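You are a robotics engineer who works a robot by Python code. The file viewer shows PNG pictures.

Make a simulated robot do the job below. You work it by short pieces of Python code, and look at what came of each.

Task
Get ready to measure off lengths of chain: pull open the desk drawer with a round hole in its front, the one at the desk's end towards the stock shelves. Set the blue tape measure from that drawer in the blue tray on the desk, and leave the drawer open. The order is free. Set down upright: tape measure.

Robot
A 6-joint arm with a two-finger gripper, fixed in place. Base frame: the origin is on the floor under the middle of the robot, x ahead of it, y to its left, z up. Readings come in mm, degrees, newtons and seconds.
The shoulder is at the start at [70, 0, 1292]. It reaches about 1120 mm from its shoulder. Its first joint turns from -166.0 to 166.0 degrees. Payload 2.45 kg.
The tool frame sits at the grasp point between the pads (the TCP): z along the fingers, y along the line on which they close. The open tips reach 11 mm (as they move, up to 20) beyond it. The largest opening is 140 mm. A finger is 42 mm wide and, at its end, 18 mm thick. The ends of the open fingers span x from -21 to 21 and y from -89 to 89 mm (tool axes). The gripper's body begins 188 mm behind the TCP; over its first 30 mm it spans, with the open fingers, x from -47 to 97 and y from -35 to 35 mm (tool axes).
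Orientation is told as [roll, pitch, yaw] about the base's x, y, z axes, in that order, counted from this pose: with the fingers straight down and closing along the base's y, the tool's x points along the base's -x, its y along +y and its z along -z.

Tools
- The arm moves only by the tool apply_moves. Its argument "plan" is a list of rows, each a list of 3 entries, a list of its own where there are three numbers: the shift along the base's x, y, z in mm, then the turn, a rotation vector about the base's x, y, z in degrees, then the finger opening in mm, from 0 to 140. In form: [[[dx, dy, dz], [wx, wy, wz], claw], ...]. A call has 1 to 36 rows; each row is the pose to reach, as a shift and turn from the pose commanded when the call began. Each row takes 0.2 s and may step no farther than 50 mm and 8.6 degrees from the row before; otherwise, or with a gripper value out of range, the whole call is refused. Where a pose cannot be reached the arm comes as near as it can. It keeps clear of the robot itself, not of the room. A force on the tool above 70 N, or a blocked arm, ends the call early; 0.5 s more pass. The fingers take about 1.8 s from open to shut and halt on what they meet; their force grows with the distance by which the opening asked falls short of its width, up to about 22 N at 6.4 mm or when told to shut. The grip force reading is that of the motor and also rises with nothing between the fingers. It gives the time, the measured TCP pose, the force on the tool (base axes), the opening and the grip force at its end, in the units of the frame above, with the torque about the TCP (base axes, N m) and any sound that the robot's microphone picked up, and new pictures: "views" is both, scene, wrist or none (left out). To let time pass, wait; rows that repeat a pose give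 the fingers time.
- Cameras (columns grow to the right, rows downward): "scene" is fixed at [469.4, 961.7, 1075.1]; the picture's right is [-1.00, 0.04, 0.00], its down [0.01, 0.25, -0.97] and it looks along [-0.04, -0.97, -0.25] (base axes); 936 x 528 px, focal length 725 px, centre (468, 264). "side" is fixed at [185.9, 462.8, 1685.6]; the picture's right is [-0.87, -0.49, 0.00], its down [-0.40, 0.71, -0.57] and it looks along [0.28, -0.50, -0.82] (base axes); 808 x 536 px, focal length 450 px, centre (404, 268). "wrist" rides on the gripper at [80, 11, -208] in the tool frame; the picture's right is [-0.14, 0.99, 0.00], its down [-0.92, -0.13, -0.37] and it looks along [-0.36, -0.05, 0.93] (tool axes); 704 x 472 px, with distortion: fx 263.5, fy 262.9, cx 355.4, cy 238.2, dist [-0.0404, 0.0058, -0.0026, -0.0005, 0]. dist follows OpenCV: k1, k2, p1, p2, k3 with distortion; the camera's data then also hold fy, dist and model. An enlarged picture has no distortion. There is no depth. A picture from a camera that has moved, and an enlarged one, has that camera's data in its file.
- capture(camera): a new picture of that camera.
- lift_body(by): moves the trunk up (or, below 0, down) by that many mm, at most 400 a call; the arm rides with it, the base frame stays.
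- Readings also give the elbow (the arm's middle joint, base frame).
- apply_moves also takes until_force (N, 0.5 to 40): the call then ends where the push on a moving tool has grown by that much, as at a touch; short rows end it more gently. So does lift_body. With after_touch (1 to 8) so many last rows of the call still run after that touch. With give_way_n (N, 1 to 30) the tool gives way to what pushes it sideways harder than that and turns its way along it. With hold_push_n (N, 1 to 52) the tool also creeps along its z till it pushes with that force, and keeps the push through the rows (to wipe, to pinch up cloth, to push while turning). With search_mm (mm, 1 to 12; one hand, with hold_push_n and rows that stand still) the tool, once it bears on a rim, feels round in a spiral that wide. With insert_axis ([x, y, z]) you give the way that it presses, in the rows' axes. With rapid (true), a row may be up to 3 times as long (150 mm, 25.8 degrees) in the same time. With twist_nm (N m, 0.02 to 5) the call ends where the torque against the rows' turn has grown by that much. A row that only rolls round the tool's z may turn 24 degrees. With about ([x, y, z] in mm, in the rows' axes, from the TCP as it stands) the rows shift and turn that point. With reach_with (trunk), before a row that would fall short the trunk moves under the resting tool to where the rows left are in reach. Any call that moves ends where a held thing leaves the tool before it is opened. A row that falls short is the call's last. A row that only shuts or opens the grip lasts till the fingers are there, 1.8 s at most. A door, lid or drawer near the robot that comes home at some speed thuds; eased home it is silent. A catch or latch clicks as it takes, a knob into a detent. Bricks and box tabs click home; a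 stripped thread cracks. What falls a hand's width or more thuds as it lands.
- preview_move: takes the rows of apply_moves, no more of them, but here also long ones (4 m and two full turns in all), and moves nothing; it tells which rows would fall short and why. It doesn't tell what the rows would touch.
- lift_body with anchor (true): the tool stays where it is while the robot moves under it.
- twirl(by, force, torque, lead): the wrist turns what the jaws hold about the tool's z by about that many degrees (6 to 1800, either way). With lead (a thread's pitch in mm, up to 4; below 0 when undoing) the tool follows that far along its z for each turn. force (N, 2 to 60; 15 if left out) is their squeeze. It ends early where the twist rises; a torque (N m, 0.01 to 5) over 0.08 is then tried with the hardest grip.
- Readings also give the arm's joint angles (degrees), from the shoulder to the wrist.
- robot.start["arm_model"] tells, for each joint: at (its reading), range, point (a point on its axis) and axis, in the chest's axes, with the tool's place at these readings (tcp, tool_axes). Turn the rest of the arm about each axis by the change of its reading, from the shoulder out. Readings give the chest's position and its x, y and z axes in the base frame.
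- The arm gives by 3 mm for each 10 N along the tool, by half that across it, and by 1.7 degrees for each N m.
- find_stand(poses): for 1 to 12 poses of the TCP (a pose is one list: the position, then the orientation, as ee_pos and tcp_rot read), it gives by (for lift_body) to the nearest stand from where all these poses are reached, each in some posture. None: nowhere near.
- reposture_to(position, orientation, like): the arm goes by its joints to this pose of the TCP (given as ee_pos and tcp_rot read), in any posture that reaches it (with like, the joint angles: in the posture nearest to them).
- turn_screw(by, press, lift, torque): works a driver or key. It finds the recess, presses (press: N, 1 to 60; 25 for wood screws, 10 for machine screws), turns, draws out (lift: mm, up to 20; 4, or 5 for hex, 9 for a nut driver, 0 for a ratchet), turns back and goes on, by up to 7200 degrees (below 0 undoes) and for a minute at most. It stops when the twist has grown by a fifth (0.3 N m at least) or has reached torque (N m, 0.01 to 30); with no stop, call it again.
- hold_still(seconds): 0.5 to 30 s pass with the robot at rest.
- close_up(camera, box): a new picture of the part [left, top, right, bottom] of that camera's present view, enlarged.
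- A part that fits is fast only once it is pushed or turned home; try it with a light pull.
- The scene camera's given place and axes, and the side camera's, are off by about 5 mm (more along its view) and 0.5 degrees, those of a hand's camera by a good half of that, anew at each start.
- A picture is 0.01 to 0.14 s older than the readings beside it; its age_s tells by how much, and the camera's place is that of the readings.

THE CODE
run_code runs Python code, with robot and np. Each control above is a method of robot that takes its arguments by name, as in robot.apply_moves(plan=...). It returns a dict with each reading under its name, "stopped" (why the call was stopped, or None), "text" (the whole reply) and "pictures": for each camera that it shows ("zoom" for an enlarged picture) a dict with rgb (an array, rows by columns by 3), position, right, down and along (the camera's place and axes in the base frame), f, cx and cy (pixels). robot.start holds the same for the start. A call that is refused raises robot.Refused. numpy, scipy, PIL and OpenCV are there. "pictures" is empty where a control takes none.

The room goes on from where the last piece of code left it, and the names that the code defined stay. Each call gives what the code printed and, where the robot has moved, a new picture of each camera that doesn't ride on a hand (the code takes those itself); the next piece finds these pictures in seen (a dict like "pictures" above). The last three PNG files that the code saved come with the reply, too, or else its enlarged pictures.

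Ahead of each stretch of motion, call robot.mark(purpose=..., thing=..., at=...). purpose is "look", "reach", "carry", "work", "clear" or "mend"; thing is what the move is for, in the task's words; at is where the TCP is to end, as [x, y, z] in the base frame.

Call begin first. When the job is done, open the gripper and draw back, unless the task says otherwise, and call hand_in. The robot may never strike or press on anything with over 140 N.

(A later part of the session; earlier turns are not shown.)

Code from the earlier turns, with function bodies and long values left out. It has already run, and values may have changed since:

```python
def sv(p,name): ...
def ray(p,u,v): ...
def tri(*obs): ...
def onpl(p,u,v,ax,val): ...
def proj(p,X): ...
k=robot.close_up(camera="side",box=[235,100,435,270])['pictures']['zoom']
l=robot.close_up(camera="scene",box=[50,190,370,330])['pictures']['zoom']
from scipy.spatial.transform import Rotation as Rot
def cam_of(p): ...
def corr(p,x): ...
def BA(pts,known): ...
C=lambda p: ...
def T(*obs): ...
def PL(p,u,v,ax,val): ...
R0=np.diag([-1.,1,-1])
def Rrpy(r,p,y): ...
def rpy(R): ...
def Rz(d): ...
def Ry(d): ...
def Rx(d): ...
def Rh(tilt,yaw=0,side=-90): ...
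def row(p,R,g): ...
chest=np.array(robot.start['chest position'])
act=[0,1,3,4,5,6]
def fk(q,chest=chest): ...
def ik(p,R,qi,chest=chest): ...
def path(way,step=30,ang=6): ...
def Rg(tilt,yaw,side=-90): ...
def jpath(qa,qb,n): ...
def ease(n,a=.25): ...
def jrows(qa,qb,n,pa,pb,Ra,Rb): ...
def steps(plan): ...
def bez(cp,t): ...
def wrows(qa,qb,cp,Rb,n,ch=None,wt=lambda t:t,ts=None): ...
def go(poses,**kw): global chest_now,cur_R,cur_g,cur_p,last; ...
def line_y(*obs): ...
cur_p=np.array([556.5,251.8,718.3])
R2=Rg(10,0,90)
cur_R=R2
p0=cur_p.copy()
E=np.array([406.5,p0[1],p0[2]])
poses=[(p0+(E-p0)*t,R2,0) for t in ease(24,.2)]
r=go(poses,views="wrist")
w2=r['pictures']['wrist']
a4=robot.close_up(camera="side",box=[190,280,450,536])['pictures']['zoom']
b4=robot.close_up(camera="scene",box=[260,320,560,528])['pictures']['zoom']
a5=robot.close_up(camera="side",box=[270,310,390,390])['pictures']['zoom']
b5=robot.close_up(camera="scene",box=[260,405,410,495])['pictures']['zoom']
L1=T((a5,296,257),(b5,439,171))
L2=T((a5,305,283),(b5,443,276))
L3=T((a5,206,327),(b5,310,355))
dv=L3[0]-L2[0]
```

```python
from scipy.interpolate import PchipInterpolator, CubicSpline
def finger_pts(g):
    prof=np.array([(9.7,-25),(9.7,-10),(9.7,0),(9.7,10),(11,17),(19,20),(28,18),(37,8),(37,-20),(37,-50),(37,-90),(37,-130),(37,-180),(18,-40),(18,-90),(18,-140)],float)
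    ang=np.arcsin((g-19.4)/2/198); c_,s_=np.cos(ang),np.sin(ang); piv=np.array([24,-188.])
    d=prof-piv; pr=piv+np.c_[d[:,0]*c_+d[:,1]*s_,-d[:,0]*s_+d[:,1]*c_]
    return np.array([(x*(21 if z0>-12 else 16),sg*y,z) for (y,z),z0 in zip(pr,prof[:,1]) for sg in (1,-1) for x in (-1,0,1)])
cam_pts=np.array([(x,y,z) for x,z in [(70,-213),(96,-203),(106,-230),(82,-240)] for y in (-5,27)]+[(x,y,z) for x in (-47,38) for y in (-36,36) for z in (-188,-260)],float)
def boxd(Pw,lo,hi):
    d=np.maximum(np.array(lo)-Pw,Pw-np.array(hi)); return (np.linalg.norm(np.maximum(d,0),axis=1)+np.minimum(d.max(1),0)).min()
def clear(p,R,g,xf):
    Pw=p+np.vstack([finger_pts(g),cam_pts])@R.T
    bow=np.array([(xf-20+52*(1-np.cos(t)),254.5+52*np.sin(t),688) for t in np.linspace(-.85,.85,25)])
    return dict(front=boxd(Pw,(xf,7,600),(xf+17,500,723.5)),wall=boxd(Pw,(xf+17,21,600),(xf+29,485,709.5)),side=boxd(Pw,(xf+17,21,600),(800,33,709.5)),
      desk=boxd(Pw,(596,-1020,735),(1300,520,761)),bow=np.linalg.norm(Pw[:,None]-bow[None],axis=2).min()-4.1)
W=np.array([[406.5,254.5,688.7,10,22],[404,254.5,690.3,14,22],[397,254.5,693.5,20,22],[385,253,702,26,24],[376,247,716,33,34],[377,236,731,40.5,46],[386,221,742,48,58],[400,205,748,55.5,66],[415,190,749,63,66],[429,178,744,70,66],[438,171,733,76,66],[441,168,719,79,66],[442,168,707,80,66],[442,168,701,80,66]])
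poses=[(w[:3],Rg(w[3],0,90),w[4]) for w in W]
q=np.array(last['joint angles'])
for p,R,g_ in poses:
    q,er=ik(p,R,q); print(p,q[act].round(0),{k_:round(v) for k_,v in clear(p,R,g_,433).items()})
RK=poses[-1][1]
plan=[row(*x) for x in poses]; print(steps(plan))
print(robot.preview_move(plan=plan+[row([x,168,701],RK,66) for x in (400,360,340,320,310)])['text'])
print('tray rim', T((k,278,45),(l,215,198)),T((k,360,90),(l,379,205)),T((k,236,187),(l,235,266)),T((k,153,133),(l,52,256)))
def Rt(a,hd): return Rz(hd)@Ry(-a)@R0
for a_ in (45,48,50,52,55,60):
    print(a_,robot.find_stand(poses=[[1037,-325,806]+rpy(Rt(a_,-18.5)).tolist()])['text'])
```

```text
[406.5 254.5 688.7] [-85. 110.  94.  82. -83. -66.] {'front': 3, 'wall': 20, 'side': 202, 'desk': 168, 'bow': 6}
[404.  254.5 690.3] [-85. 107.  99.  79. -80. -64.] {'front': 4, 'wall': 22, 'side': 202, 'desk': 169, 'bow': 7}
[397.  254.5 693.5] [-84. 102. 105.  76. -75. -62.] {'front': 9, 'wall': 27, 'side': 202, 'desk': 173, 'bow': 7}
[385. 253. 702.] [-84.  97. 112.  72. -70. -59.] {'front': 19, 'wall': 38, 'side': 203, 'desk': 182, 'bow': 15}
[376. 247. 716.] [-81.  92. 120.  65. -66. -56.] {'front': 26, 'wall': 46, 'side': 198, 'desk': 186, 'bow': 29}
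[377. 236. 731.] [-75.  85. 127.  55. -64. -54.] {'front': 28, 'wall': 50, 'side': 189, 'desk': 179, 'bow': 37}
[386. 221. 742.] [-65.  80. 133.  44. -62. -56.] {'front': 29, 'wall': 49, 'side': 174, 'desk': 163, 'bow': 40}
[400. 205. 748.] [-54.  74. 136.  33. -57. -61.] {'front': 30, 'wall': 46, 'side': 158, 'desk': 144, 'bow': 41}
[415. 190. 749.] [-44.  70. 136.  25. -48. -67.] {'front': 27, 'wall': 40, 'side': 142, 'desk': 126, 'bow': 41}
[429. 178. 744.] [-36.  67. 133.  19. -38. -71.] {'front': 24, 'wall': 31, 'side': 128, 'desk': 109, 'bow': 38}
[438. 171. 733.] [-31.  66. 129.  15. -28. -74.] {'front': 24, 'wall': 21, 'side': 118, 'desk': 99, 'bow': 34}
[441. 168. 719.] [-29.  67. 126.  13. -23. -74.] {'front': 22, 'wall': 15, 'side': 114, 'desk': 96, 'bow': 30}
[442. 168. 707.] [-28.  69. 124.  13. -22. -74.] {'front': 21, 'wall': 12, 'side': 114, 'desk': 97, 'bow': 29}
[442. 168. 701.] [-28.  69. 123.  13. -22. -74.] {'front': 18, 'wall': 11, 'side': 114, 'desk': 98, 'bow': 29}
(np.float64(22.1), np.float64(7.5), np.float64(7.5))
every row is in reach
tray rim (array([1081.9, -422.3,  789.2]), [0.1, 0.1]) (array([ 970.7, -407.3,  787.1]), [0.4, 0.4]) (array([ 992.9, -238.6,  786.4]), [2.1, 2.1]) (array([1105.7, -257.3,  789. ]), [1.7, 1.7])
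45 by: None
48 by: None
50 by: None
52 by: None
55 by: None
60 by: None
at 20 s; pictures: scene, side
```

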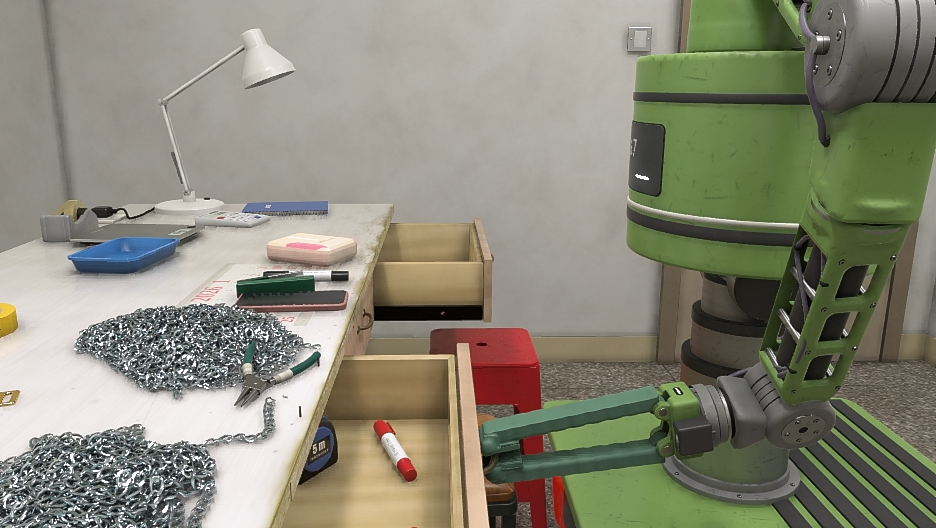

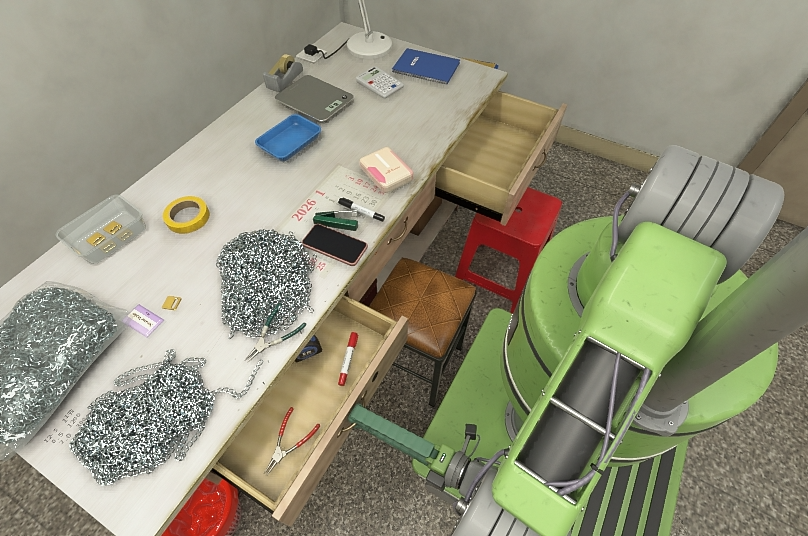

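```python
ch_low=chest-[0,0,100]
for a_ in (45,50,55,60,65,70):
    for pos in ([1037,-325,806],[1030,-295,806],[1010,-290,806]):
        hd=np.degrees(np.arctan2(pos[1],pos[0]-70.7))
        q,er=ik(np.array(pos,float),Rt(a_,hd),[18,80,0,45,0,15,0],ch_low)
        print(a_,pos,q[act].round(0),round(er,1),robot.find_stand(poses=[pos+rpy(Rt(a_,hd)).tolist()])['text'])
base=[row(*x) for x in poses]
for a_ in (45,50,55,60):
    pl=base+[row([500,100,800],Rt(a_,56),60),row([700,-100,920],Rt(a_,10),60),row([900,-280,920],Rt(a_,-18),60)]+[row([x,-(x-70)*.33,906],Rt(a_,-18.3),60) for x in range(990,1070,10)]
    print(a_,len(base)+3,robot.preview_move(plan=pl)['text'])
```

```text
45 [1037, -325, 806] [19. 96. 11.  0. 27. -0.] 4.3 by: None
45 [1030, -295, 806] [17. 87. 30.  0. 18. -0.] 0.0 by: None
45 [1010, -290, 806] [17. 81. 43.  0. 11. -0.] 0.0 by: None
50 [1037, -325, 806] [19. 89. 29.  0. 12. -0.] 0.0 by: None
50 [1030, -295, 806] [17. 84. 40.  0.  6. -0.] 0.0 by: None
50 [1010, -290, 806] [17. 80. 50.  1.  0. -1.] 0.0 by: -100.0
55 [1037, -325, 806] [19. 87. 37.  1.  1. -1.] 0.0 by: None
55 [1030, -295, 806] [17. 83. 46. -0. -4.  0.] 0.0 by: None
55 [1010, -290, 806] [17. 80. 54. -0. -9.  0.] 0.0 by: -100.0
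60 [1037, -325, 806] [19. 87. 42. -0. -9.  0.] 0.0 by: None
60 [1030, -295, 806] [ 17.  84.  49.  -0. -13.   0.] 0.0 by: -100.0
60 [1010, -290, 806] [ 17.  80.  57.  -0. -17.   0.] 0.0 by: -100.0
65 [1037, -325, 806] [ 19.  88.  44.  -0. -17.   0.] 0.0 by: None
65 [1030, -295, 806] [ 17.  85.  51.  -0. -21.   0.] 0.0 by: -100.0
65 [1010, -290, 806] [ 17.  82.  59.  -0. -25.   0.] 0.0 by: -100.0
70 [1037, -325, 806] [ 19.  89.  45.  -0. -24.   0.] 0.0 by: None
70 [1030, -295, 806] [ 17.  87.  52.  -0. -28.   0.] 0.0 by: -100.0
70 [1010, -290, 806] [ 17.  84.  59.  -0. -33.   0.] 0.0 by: -100.0
45 17 would fall short: row 23, 24, 25 (row 23: the arm is stretched; short by 8.0 mm and 0.0 degrees; no clear posture reaches the last pose from here; with reach_with the robot looks for a place from which the rows are in reach)
50 17 would fall short: row 24, 25 (row 24: the arm is stretched; short by 4.0 mm and 0.0 degrees; the last pose is in reach with the trunk moved by -100.0 mm; with reach_with the robot looks for a place from which the rows are in reach)
55 17 every row is in reach
60 17 every row is in reach
at 20 s; pictures: scene, side
```

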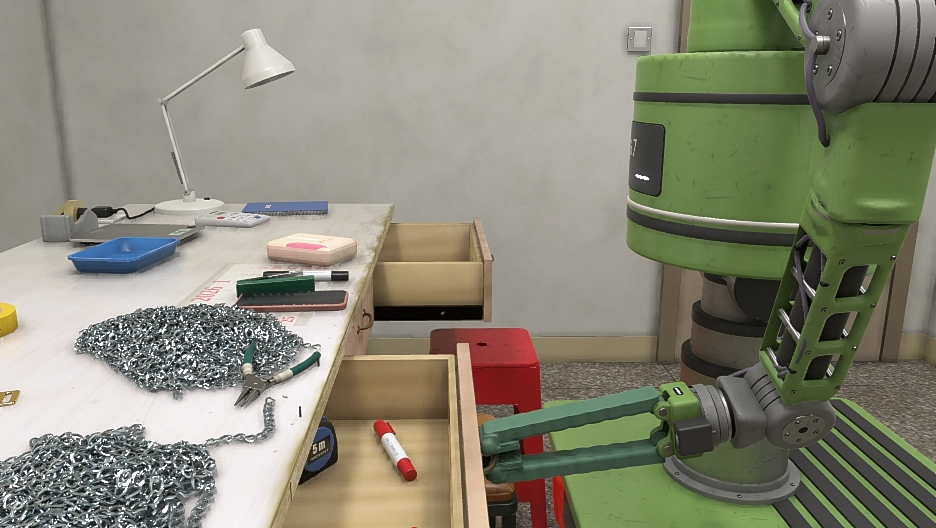

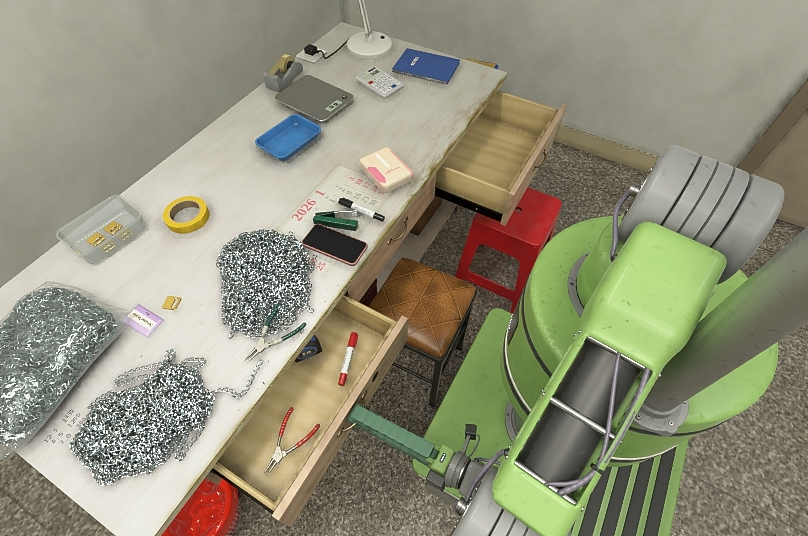

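```python
poses[0]=(cur_p.copy(),cur_R,22)
robot.mark(purpose="reach",thing="top of the front of the desk drawer with a round hole",at=[442,168,701])
r=go(poses,views="wrist")
w3=r['pictures']['wrist']; sv(w3,'w3.png')
b4=robot.close_up(camera="scene",box=[260,320,560,528])['pictures']['zoom']; sv(b4,'b4.png')
```

```text
time: 24.3
ee_pos: [442.8, 168.5, 700.5]
tcp_rot: [-10.2, -0.2, 90.2]
force: [-0.4, 0.1, 0.3]
moment: [-0.02, 0.02, -0.01]
gripper_width: 65.9
finger_force: 0.0
joint angles: [-27.8, 69.7, 0.0, 123.1, 12.1, -22.4, -73.8]
elbow: [427.3, 187.7, 1399.4]
joints allow a turn about the tool's z of: [240.0, -100.0]
trunk travel left (down, up): [-102.0, 128.0]
chest position: [40.7, 0.1, 1290.9]
chest axes: [[1.0, -0.0001, 0.0], [0.0001, 1.0, -0.0001], [0.0, 0.0001, 1.0]]
at 24 s; pictures: scene, side, w3.png, b4.png
```

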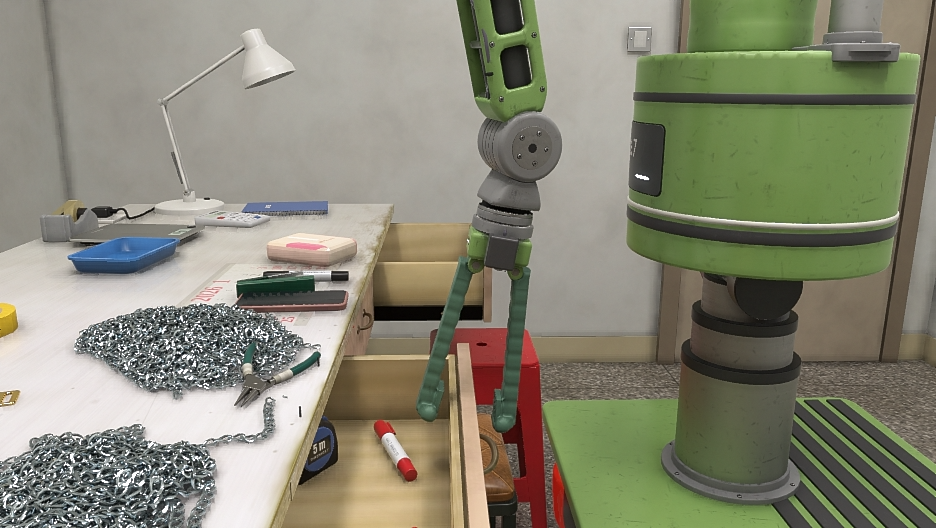

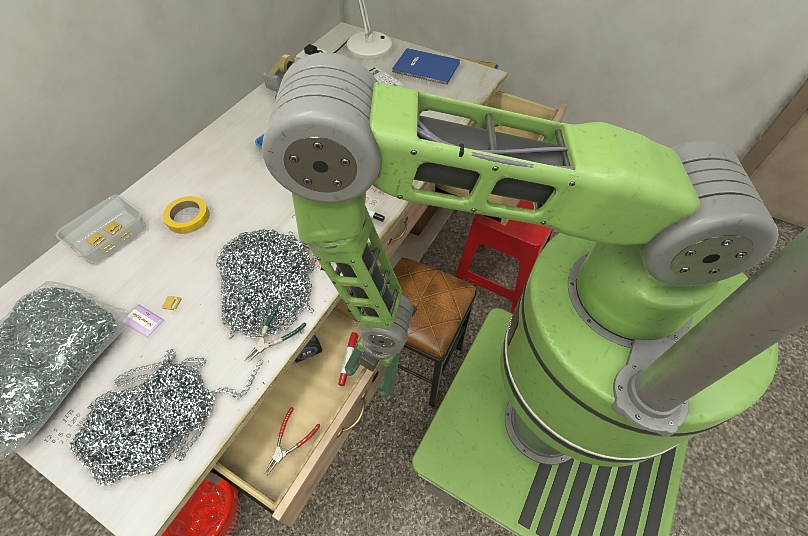

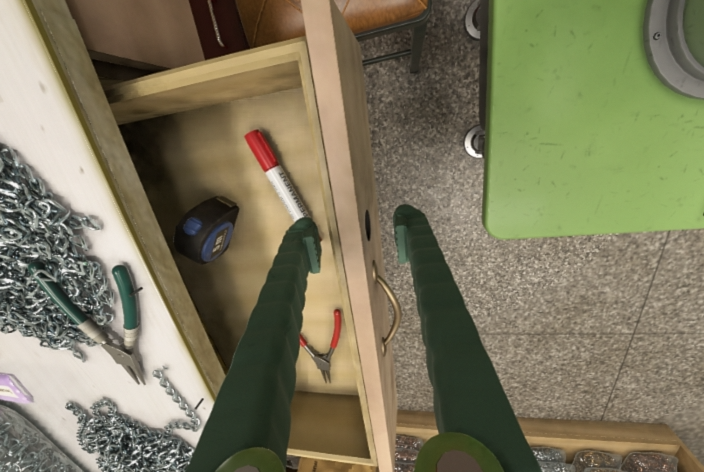

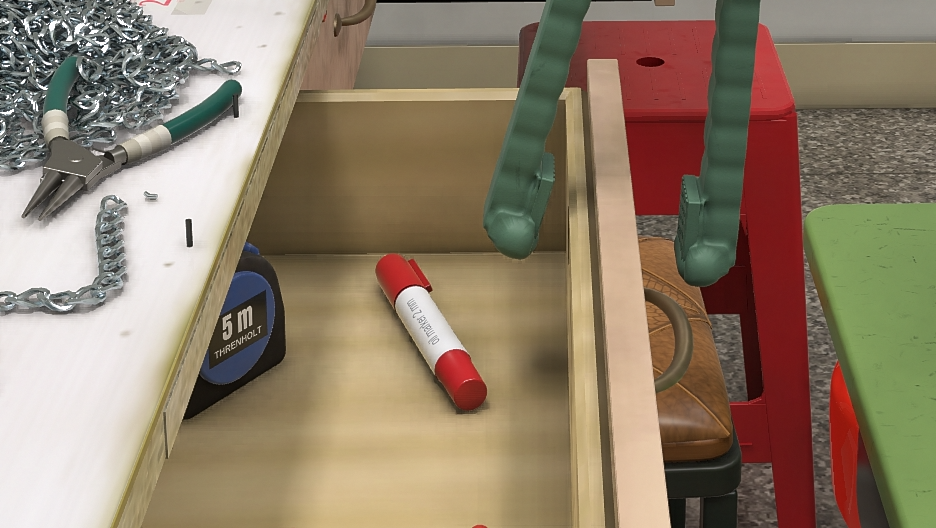

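```python
p0=cur_p.copy(); E=np.array([324,168,701.])
robot.mark(purpose="work",thing="desk drawer with a round hole in its front",at=E.tolist())
r=go([(p0+(E-p0)*t,RK,66) for t in ease(20,.15)],until_force=20,views="wrist")
w4=r['pictures']['wrist']; sv(w4,'w4.png')
a6=robot.close_up(camera="side",box=[280,310,400,390])['pictures']['zoom']; sv(a6,'a6.png')
b6=robot.close_up(camera="scene",box=[310,395,490,497])['pictures']['zoom']; sv(b6,'b6.png')
```

```text
time: 29.6
ee_pos: [329.1, 169.4, 701.2]
tcp_rot: [-10.3, -0.4, 90.0]
force: [8.9, -0.1, 0.7]
moment: [-0.03, 0.09, -0.02]
gripper_width: 68.3
finger_force: 3.8
joint angles: [-39.7, 73.3, 0.0, 135.2, 10.5, -37.2, -59.1]
elbow: [383.1, 262.8, 1370.6]
joints allow a turn about the tool's z of: [230.0, -110.0]
trunk travel left (down, up): [-102.0, 128.0]
chest position: [41.0, 0.0, 1290.9]
chest axes: [[1.0, 0.0, -0.0003], [0.0, 1.0, 0.0], [0.0003, 0.0, 1.0]]
at 30 s; pictures: scene, side, w4.png, a6.png, b6.png
```

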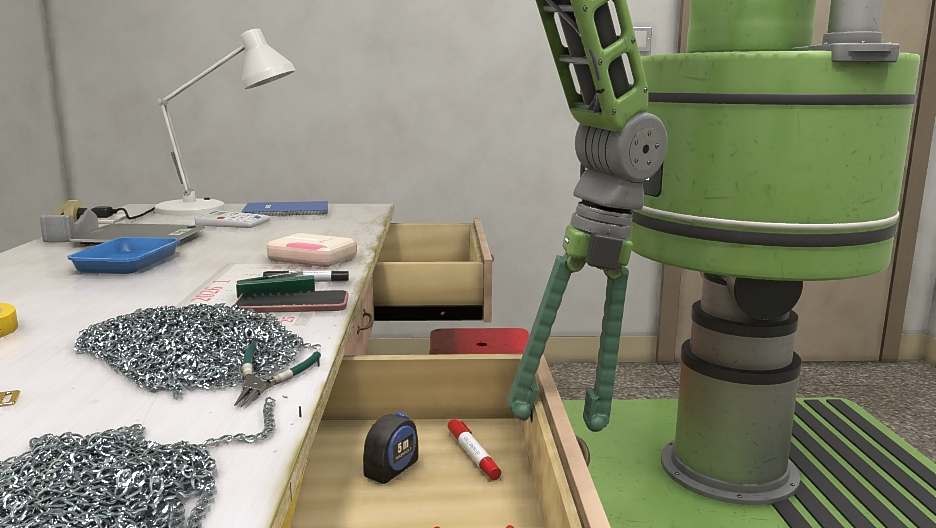

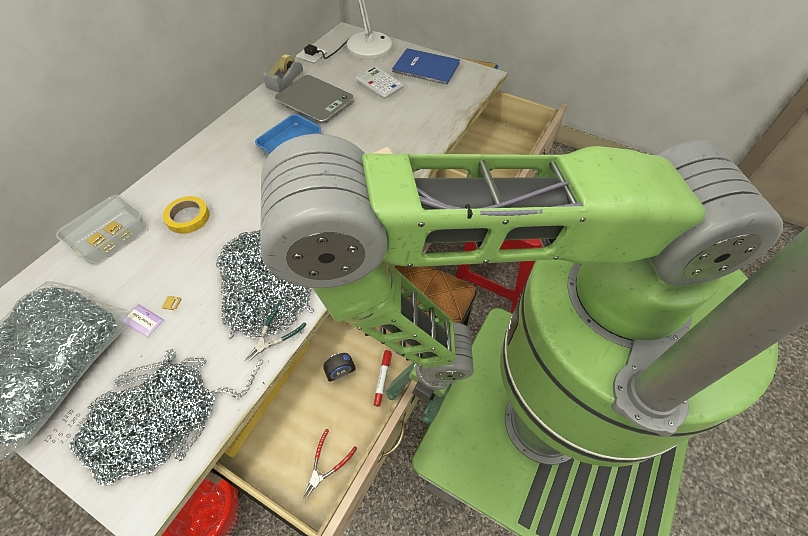

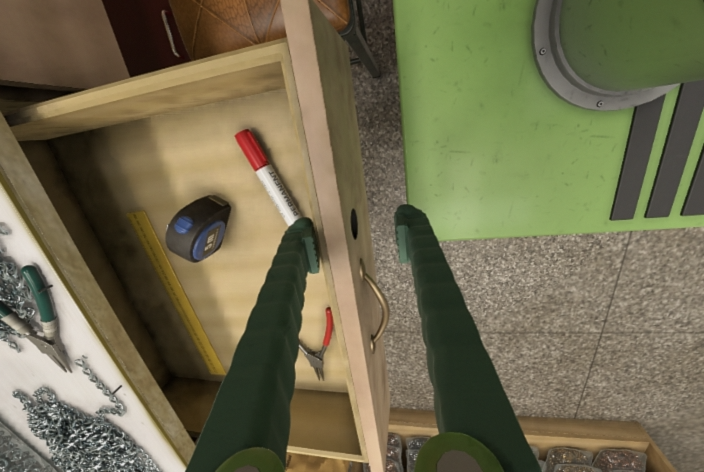

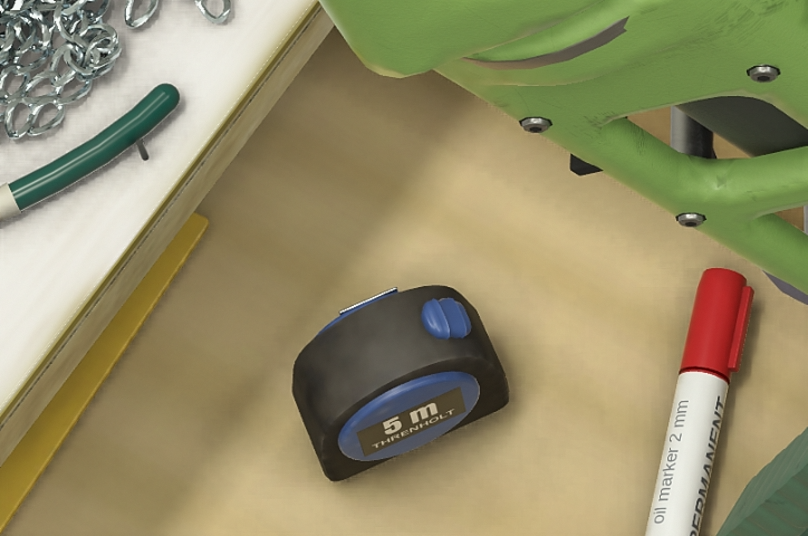

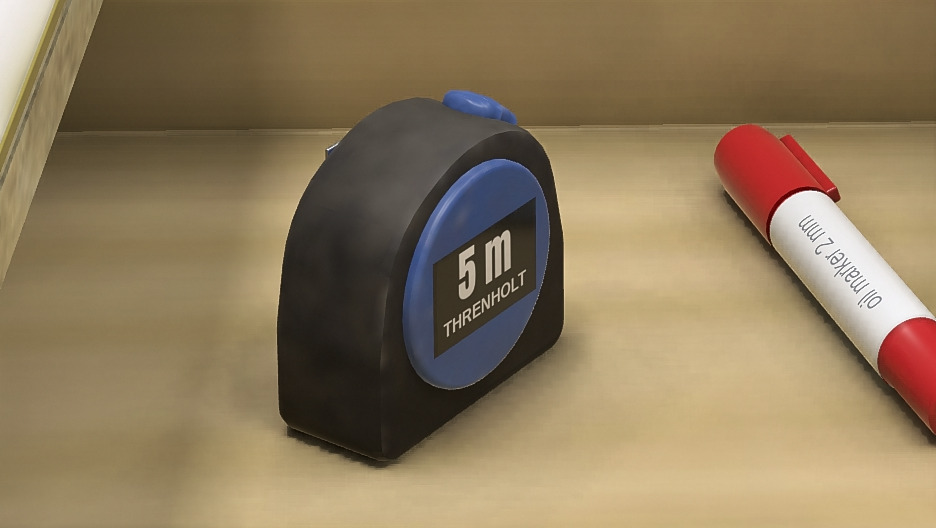

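```python
c6=robot.close_up(camera="wrist",box=[135,185,265,272])['pictures']['zoom']; sv(c6,'c6.png')
L1=T((a6,459,387),(b6,535,197)); L2=T((a6,468,413),(b6,536,287)); L3=T((a6,366,456),(b6,435,358)); L4=T((a6,356,431),(b6,433,265))
print(L1,L2,L3,L4)
Lc=(L1[0]+L2[0]+L3[0]+L4[0])/4; dv=L3[0]+L4[0]-L1[0]-L2[0]; hd=np.degrees(np.arctan2(dv[1],dv[0])); print(Lc,hd)
u_=np.array([np.cos(np.radians(hd)),np.sin(np.radians(hd)),0]); n_=np.array([-u_[1],u_[0],0])
loc=lambda X:np.round([(X-Lc)@u_,(X-Lc)@n_,X[2]],1)
for nm,X in dict(clip=T((a6,339,314),(b6,327,151)),btn=T((a6,446,316),(b6,478,102)),c1=T((a6,333,481),(b6,390,460)),c2=T((a6,507,404),(b6,558,341))).items(): print(nm,X,loc(X[0]))
print(loc(PL(b6,286,424,2,621)))
print('clip ends',loc(PL(a6,339,314,2,680)),loc(PL(a6,397,289,2,680)))
l2=robot.close_up(camera="scene",box=[50,210,206,298])['pictures']['zoom']; sv(l2,'l2.png')
sv(k,'k.png')
```

```text
(array([506.5, 166. , 666.9]), [0.3, 0.3]) (array([506.2, 165.6, 643.1]), [0.9, 0.9]) (array([528.6, 197.1, 643.1]), [0.4, 0.4]) (array([528.7, 197.4, 666.7]), [0.1, 0.1])
[517.5   181.525 654.95 ] 54.66099515348706
clip (array([554.4, 168.1, 680.6]), [0.4, 0.4]) [ 10.4 -37.9 680.6]
btn (array([520. , 151.1, 684.1]), [0.6, 0.6]) [-23.4 -19.6 684.1]
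c1 (array([539.5, 205.8, 622.8]), [0.4, 0.4]) [ 32.5  -3.9 622.8]
c2 (array([502.3, 148.9, 619.8]), [0.4, 0.4]) [-35.4  -6.5 619.8]
[ 31.2 -35.5 621. ]
clip ends [ 10.2 -37.8 680. ] [-11.8 -37.9 680. ]
at 30 s; pictures: c6.png, l2.png, k.png
```

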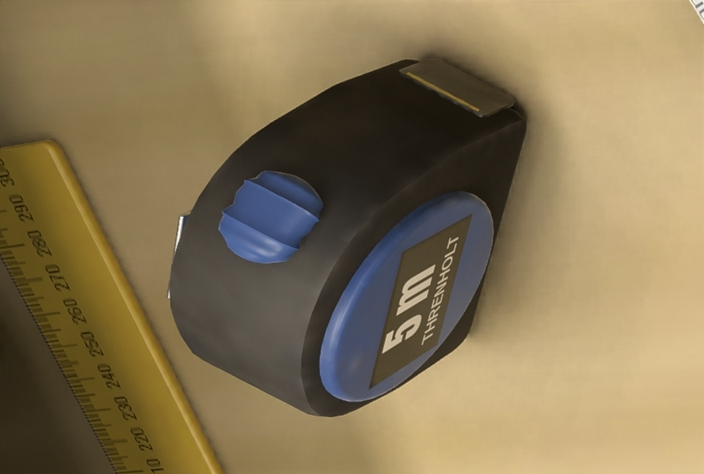

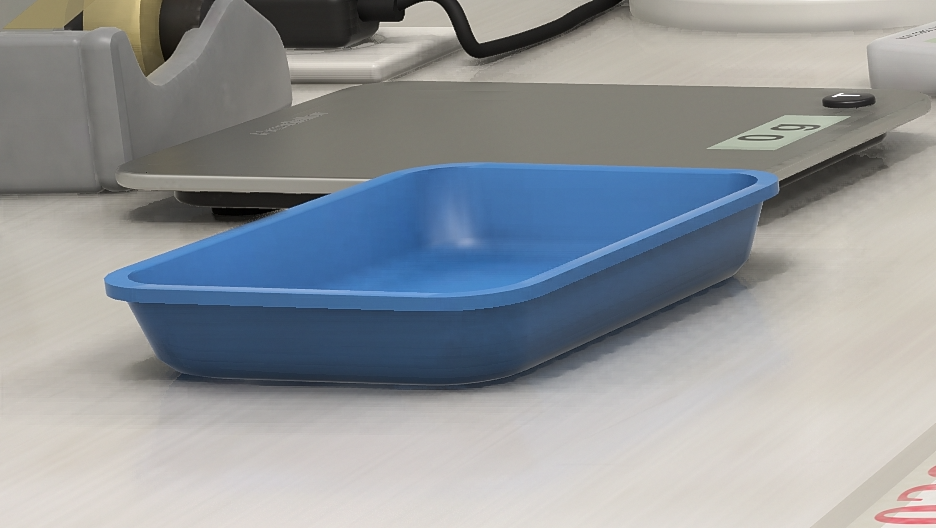

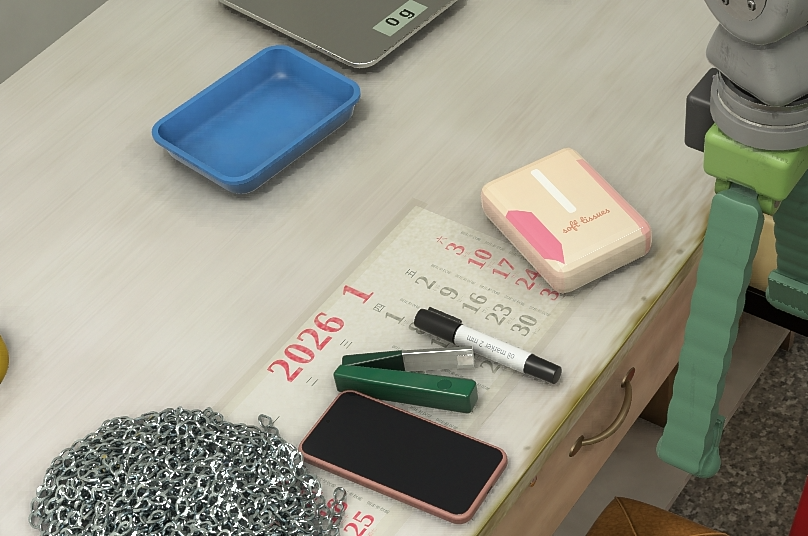

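```python
hd=55.0
u_=np.array([np.cos(np.radians(hd)),np.sin(np.radians(hd)),0]); n_=np.array([-u_[1],u_[0],0])
TC=Lc-19.3*n_
RT=Rt(55,hd); zT=RT[:,2]
GT=TC+[0,0,5]+2*zT; print(TC,GT)
way=np.array([cur_p,[334,168,712],[340,166,738],[356,160,764],[390,145,780],[432,125,776],[468,112,750],GT-72*zT+[0,0,14],GT-38*zT+[0,0,3],GT])
sl=np.r_[0,np.cumsum(np.linalg.norm(np.diff(way,axis=0),axis=1))]; print(sl.round(0))
sp=CubicSpline(sl/sl[-1],way)
rv=Rot.from_matrix(RT@RK.T).as_rotvec(); print(np.degrees(np.linalg.norm(rv)))
def sm(t,a,b):
    x=np.clip((t-a)/(b-a),0,1); return x*x*(3-2*x)
poses=[(sp(t),Rot.from_rotvec(rv*sm(t,.05,.80)).as_matrix()@RK,66) for t in ease(22,.22)]
q=np.array(last['joint angles'])
def tape_d(p,R,g_):
    Pw=p+finger_pts(g_)@R.T-TC
    return boxd(np.c_[Pw@u_,Pw@n_,Pw[:,2]],(-38,-19.5,-36),(36,19.5,37))
for p,R,g_ in poses:
    q,er=ik(p,R,q); print(p.round(0),q[act].round(0),{k_:round(v) for k_,v in clear(p,R,g_,333).items()},round(tape_d(p,R,g_)))
plan=[row(*x) for x in poses]; print(steps(plan)); print(robot.preview_move(plan=plan)['text'])
print((GT+cam_pts@RT.T).round(0))
```

```text
[533.30963445 170.45497478 654.95      ] [534.24932708 171.79699492 658.80284713]
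[  0.  15.  42.  73. 113. 160. 206. 256. 297. 337.]
62.5159263284241
[326. 168. 702.] [-40.  73. 136.  11. -37. -59.] {'front': 5, 'wall': -2, 'side': 114, 'desk': 212, 'bow': 37} 111
[331. 168. 706.] [-39.  72. 136.  11. -36. -60.] {'front': 9, 'wall': 2, 'side': 114, 'desk': 207, 'bow': 36} 107
[335. 168. 715.] [-39.  71. 136.  11. -35. -61.] {'front': 15, 'wall': 8, 'side': 114, 'desk': 201, 'bow': 34} 104
[338. 167. 729.] [-38.  69. 138.  10. -35. -61.] {'front': 22, 'wall': 16, 'side': 113, 'desk': 198, 'bow': 36} 106
[343. 165. 747.] [-35.  66. 140.   7. -36. -59.] {'front': 21, 'wall': 31, 'side': 113, 'desk': 192, 'bow': 45} 110
[354. 161. 762.] [-30.  64. 142.   1. -39. -57.] {'front': 17, 'wall': 39, 'side': 113, 'desk': 181, 'bow': 55} 108
[369. 154. 773.] [-23.  63. 144.  -7. -42. -55.] {'front': 19, 'wall': 39, 'side': 110, 'desk': 167, 'bow': 66} 104
[387. 147. 779.] [-15.  64. 144. -15. -46. -53.] {'front': 24, 'wall': 38, 'side': 105, 'desk': 151, 'bow': 77} 99
[405. 138. 781.] [ -6.  65. 142. -25. -49. -50.] {'front': 27, 'wall': 39, 'side': 97, 'desk': 134, 'bow': 89} 93
[422. 130. 779.] [  2.  68. 140. -34. -52. -47.] {'front': 34, 'wall': 39, 'side': 87, 'desk': 117, 'bow': 100} 87
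[439. 122. 773.] [  9.  71. 136. -42. -54. -43.] {'front': 40, 'wall': 43, 'side': 74, 'desk': 99, 'bow': 109} 79
[455. 115. 762.] [ 14.  75. 132. -50. -57. -39.] {'front': 50, 'wall': 46, 'side': 59, 'desk': 82, 'bow': 115} 67
[469. 112. 749.] [ 17.  80. 127. -55. -59. -35.] {'front': 62, 'wall': 54, 'side': 46, 'desk': 67, 'bow': 119} 54
[483. 114. 735.] [ 19.  83. 122. -58. -62. -31.] {'front': 68, 'wall': 64, 'side': 40, 'desk': 53, 'bow': 123} 40
[496. 120. 721.] [ 18.  87. 118. -60. -64. -27.] {'front': 66, 'wall': 67, 'side': 33, 'desk': 42, 'bow': 127} 26
[505. 129. 706.] [ 17.  89. 115. -59. -65. -25.] {'front': 49, 'wall': 66, 'side': 26, 'desk': 35, 'bow': 130} 15
[513. 140. 691.] [ 14.  91. 112. -57. -66. -24.] {'front': 36, 'wall': 51, 'side': 24, 'desk': 38, 'bow': 133} 12
[519. 151. 679.] [ 12.  93. 110. -56. -66. -23.] {'front': 30, 'wall': 37, 'side': 23, 'desk': 46, 'bow': 134} 11
[525. 160. 669.] [ 10.  94. 108. -54. -66. -21.] {'front': 29, 'wall': 30, 'side': 23, 'desk': 50, 'bow': 134} 8
[530. 167. 663.] [  9.  94. 107. -54. -66. -21.] {'front': 31, 'wall': 27, 'side': 20, 'desk': 51, 'bow': 136} 9
[533. 171. 660.] [  8.  95. 106. -53. -66. -20.] {'front': 30, 'wall': 27, 'side': 16, 'desk': 50, 'bow': 137} 9
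[534. 172. 659.] [  8.  95. 105. -53. -66. -20.] {'front': 30, 'wall': 28, 'side': 15, 'desk': 50, 'bow': 138} 9
(np.float64(20.0), np.float64(7.3), np.float64(7.3))
every row is in reach
[[415.  -7. 724.]
 [389.  11. 724.]
 [411. -12. 697.]
 [385.   6. 697.]
 [395. -35. 704.]
 [369. -17. 704.]
 [399. -31. 729.]
 [372. -12. 729.]
 [491.  47. 805.]
 [457.  -1. 846.]
 [432.  88. 805.]
 [398.  40. 846.]
 [463.   7. 736.]
 [429. -41. 777.]
 [404.  48. 736.]
 [370.   0. 777.]]
at 30 s; pictures: scene, side
```

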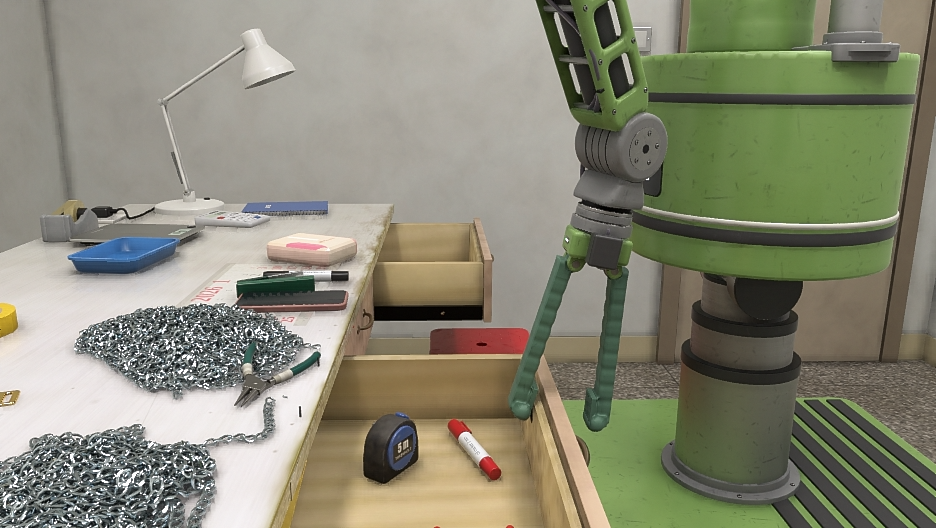

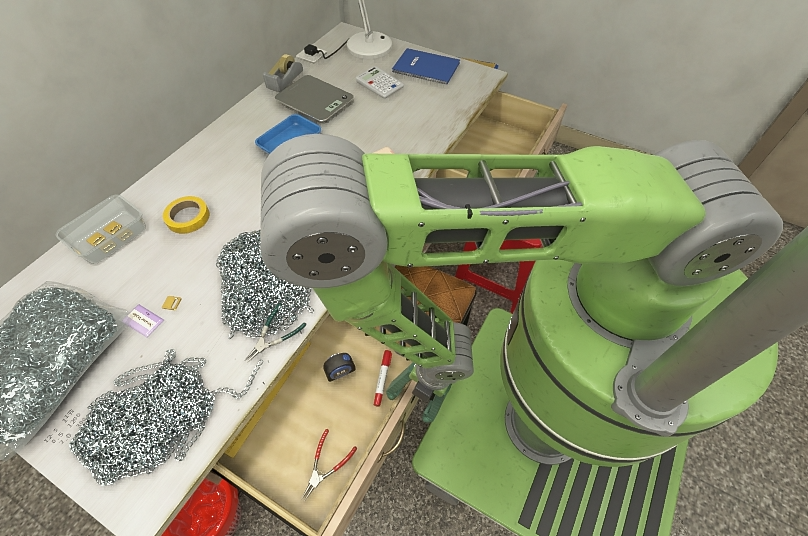

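```python
PRET=GT-40*zT+[0,0,4]
way=np.array([cur_p,[334,168,712],[340,166,738],[356,160,764],[390,145,780],[432,125,776],[468,114,750],GT-70*zT+[0,0,14],PRET])
sl=np.r_[0,np.cumsum(np.linalg.norm(np.diff(way,axis=0),axis=1))]; sp=CubicSpline(sl/sl[-1],way)
poses=[(sp(t),Rot.from_rotvec(rv*sm(t,.055,.90)).as_matrix()@RK,66) for t in ease(20,.22)]
print(min(tape_d(*x) for x in poses),min(clear(*x,333)['front'] for x in poses[2:]))
plan=[row(*x) for x in poses]; print(steps(plan)); pv=robot.preview_move(plan=plan)['text']; print(pv)
assert 'every row' in pv
robot.mark(purpose="reach",thing="blue tape measure",at=GT.round(1).tolist())
r=go(poses,views="wrist")
w5=r['pictures']['wrist']; sv(w5,'w5.png')
a7=robot.close_up(camera="side",box=[280,250,480,400])['pictures']['zoom']; sv(a7,'a7.png')
b7=robot.close_up(camera="scene",box=[300,270,600,500])['pictures']['zoom']; sv(b7,'b7.png')
```

```text
11.144040025428135 15.809562303950454
(np.float64(19.2), np.float64(7.1), np.float64(7.1))
every row is in reach
time: 34.0
ee_pos: [517.7, 146.4, 685.1]
tcp_rot: [-0.1, -55.1, 55.1]
force: [-1.1, 0.1, 0.0]
moment: [0.04, 0.01, 0.0]
gripper_width: 66.3
finger_force: 0.1
joint angles: [13.2, 91.7, 0.0, 110.7, -56.7, -65.5, -22.9]
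elbow: [475.1, -95.7, 1238.3]
joints allow a turn about the tool's z of: [190.0, -150.0]
trunk travel left (down, up): [-102.0, 128.0]
chest position: [40.8, 0.2, 1290.9]
chest axes: [[1.0, 0.0, -0.0001], [0.0, 1.0, -0.0001], [0.0001, 0.0001, 1.0]]
at 34 s; pictures: scene, side, w5.png, a7.png, b7.png
```

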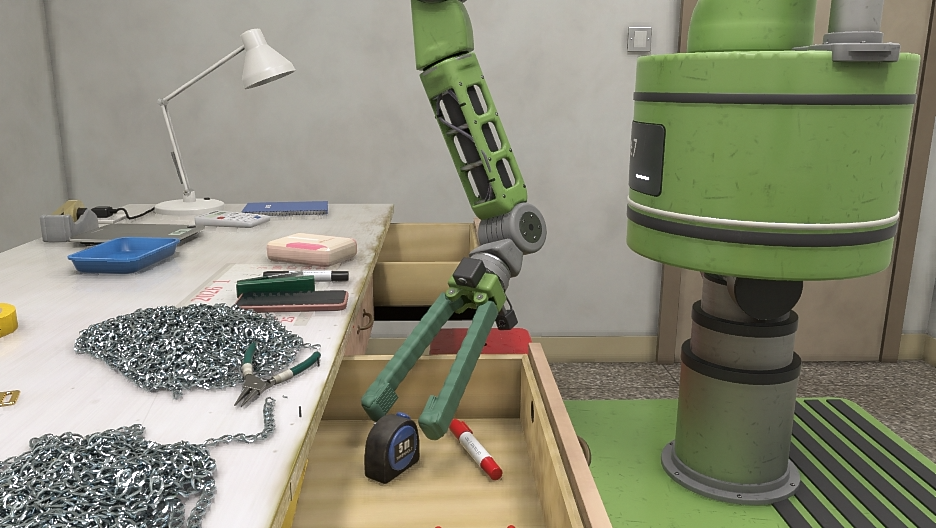

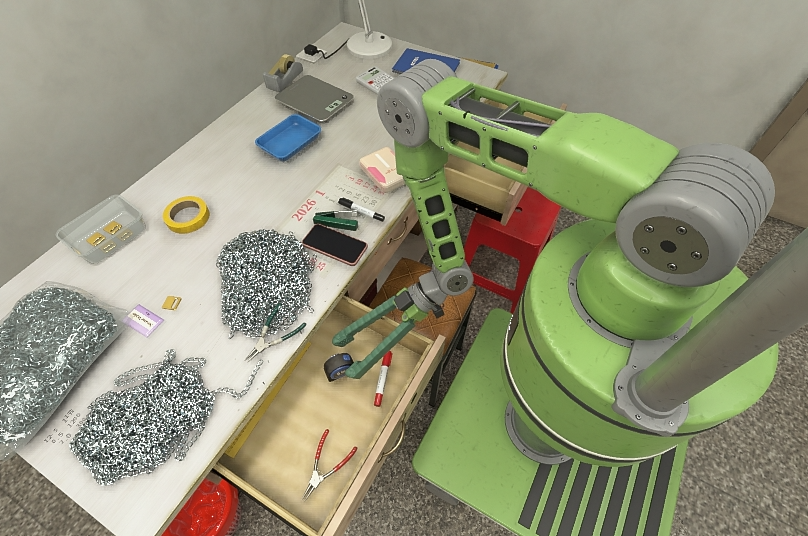

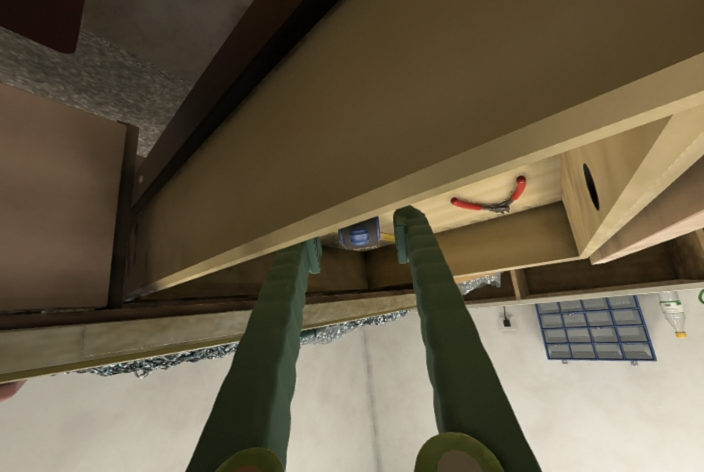

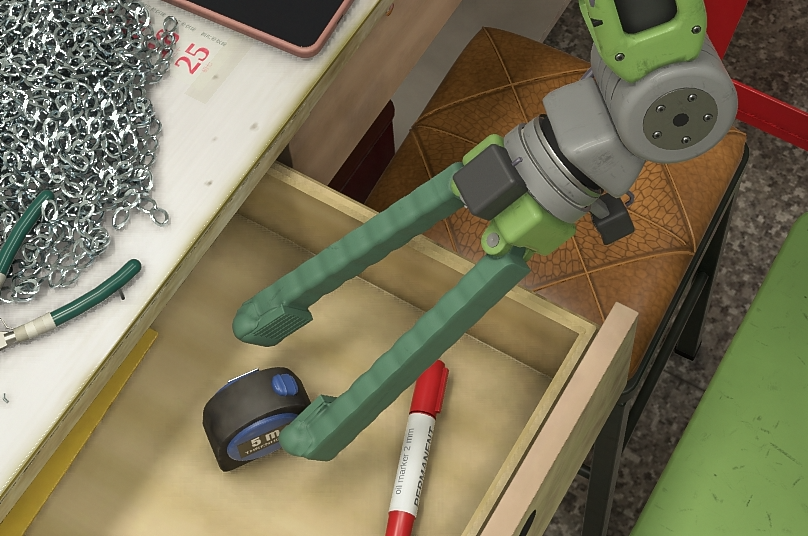

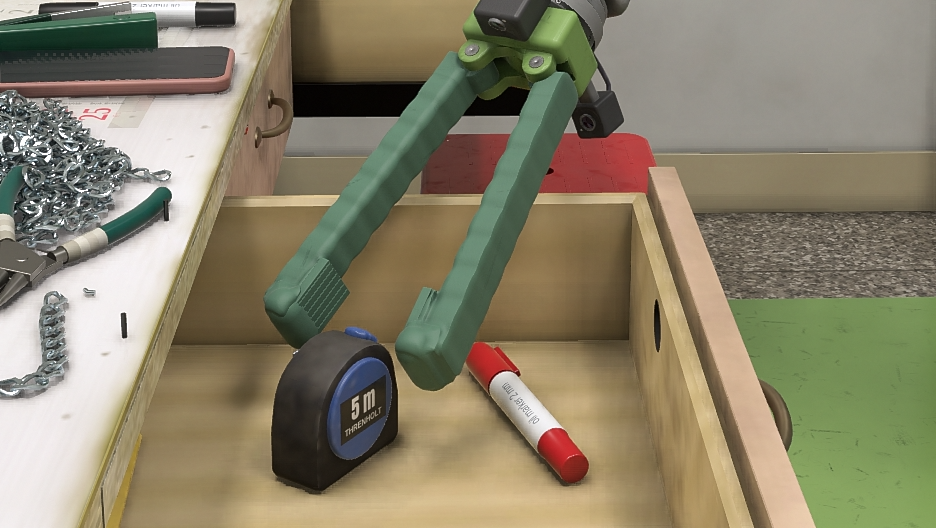

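```python
print('button seen (359,237), predicted',proj(C(w5),[520,151.1,684.1]))
print('wall outer top edge',[PL(w5,u,v,2,709.4) for u,v in [(700,52),(500,142),(250,246)]], PL(a7,560,301,2,709.4))
cur_p=np.array(last['ee_pos'],float); p0=cur_p.copy()
r=go([(p0+(GT-p0)*t,RT,g_) for t,g_ in ((.15,66),(.4,66),(.65,62),(.88,58),(1,54))],until_force=4,views="none")
if not r['stopped']:
    r=go([(GT,RT,42),(GT,RT,0),(GT,RT,0)],views="none")
a7=robot.close_up(camera="side",box=[280,270,480,400])['pictures']['zoom']; sv(a7,'a7.png')
b7=robot.close_up(camera="scene",box=[310,395,490,497])['pictures']['zoom']; sv(b7,'b7.png')
```

```text
button seen (359,237), predicted [358.68090294 239.69836466]
wall outer top edge [array([359.5,  25.4, 709.4]), array([386.9,  27.7, 709.4]), array([486.2,  28.7, 709.4])] [382.9  19.8 709.4]
time: 36.1
ee_pos: [533.3, 172.0, 658.9]
tcp_rot: [0.0, -55.1, 55.1]
force: [-0.1, 0.7, 0.0]
moment: [0.0, 0.05, 0.05]
gripper_width: 53.9
finger_force: 0.1
joint angles: [8.1, 94.8, 0.0, 105.4, -53.4, -65.8, -19.8]
elbow: [476.0, -57.1, 1217.2]
joints allow a turn about the tool's z of: [190.0, -150.0]
trunk travel left (down, up): [-102.0, 128.0]
chest position: [40.7, -0.1, 1290.9]
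chest axes: [[1.0, 0.0, 0.0], [0.0, 1.0, 0.0001], [0.0, -0.0001, 1.0]]
time: 37.6
ee_pos: [533.3, 172.2, 658.7]
tcp_rot: [0.0, -55.1, 55.1]
force: [-0.2, -0.2, 0.2]
mean force: [0.17, -0.07, 0.0]
moment: [-0.02, -0.02, -0.01]
gripper_width: 31.9
finger_force: 22.0
joint angles: [8.1, 94.8, 0.0, 105.4, -53.4, -65.8, -19.8]
elbow: [476.0, -57.1, 1217.2]
joints allow a turn about the tool's z of: [190.0, -150.0]
trunk travel left (down, up): [-102.0, 128.0]
chest position: [40.7, 0.0, 1290.9]
chest axes: [[1.0, 0.0, 0.0], [0.0, 1.0, 0.0], [0.0, 0.0, 1.0]]
at 38 s; pictures: scene, side, a7.png, b7.png
```

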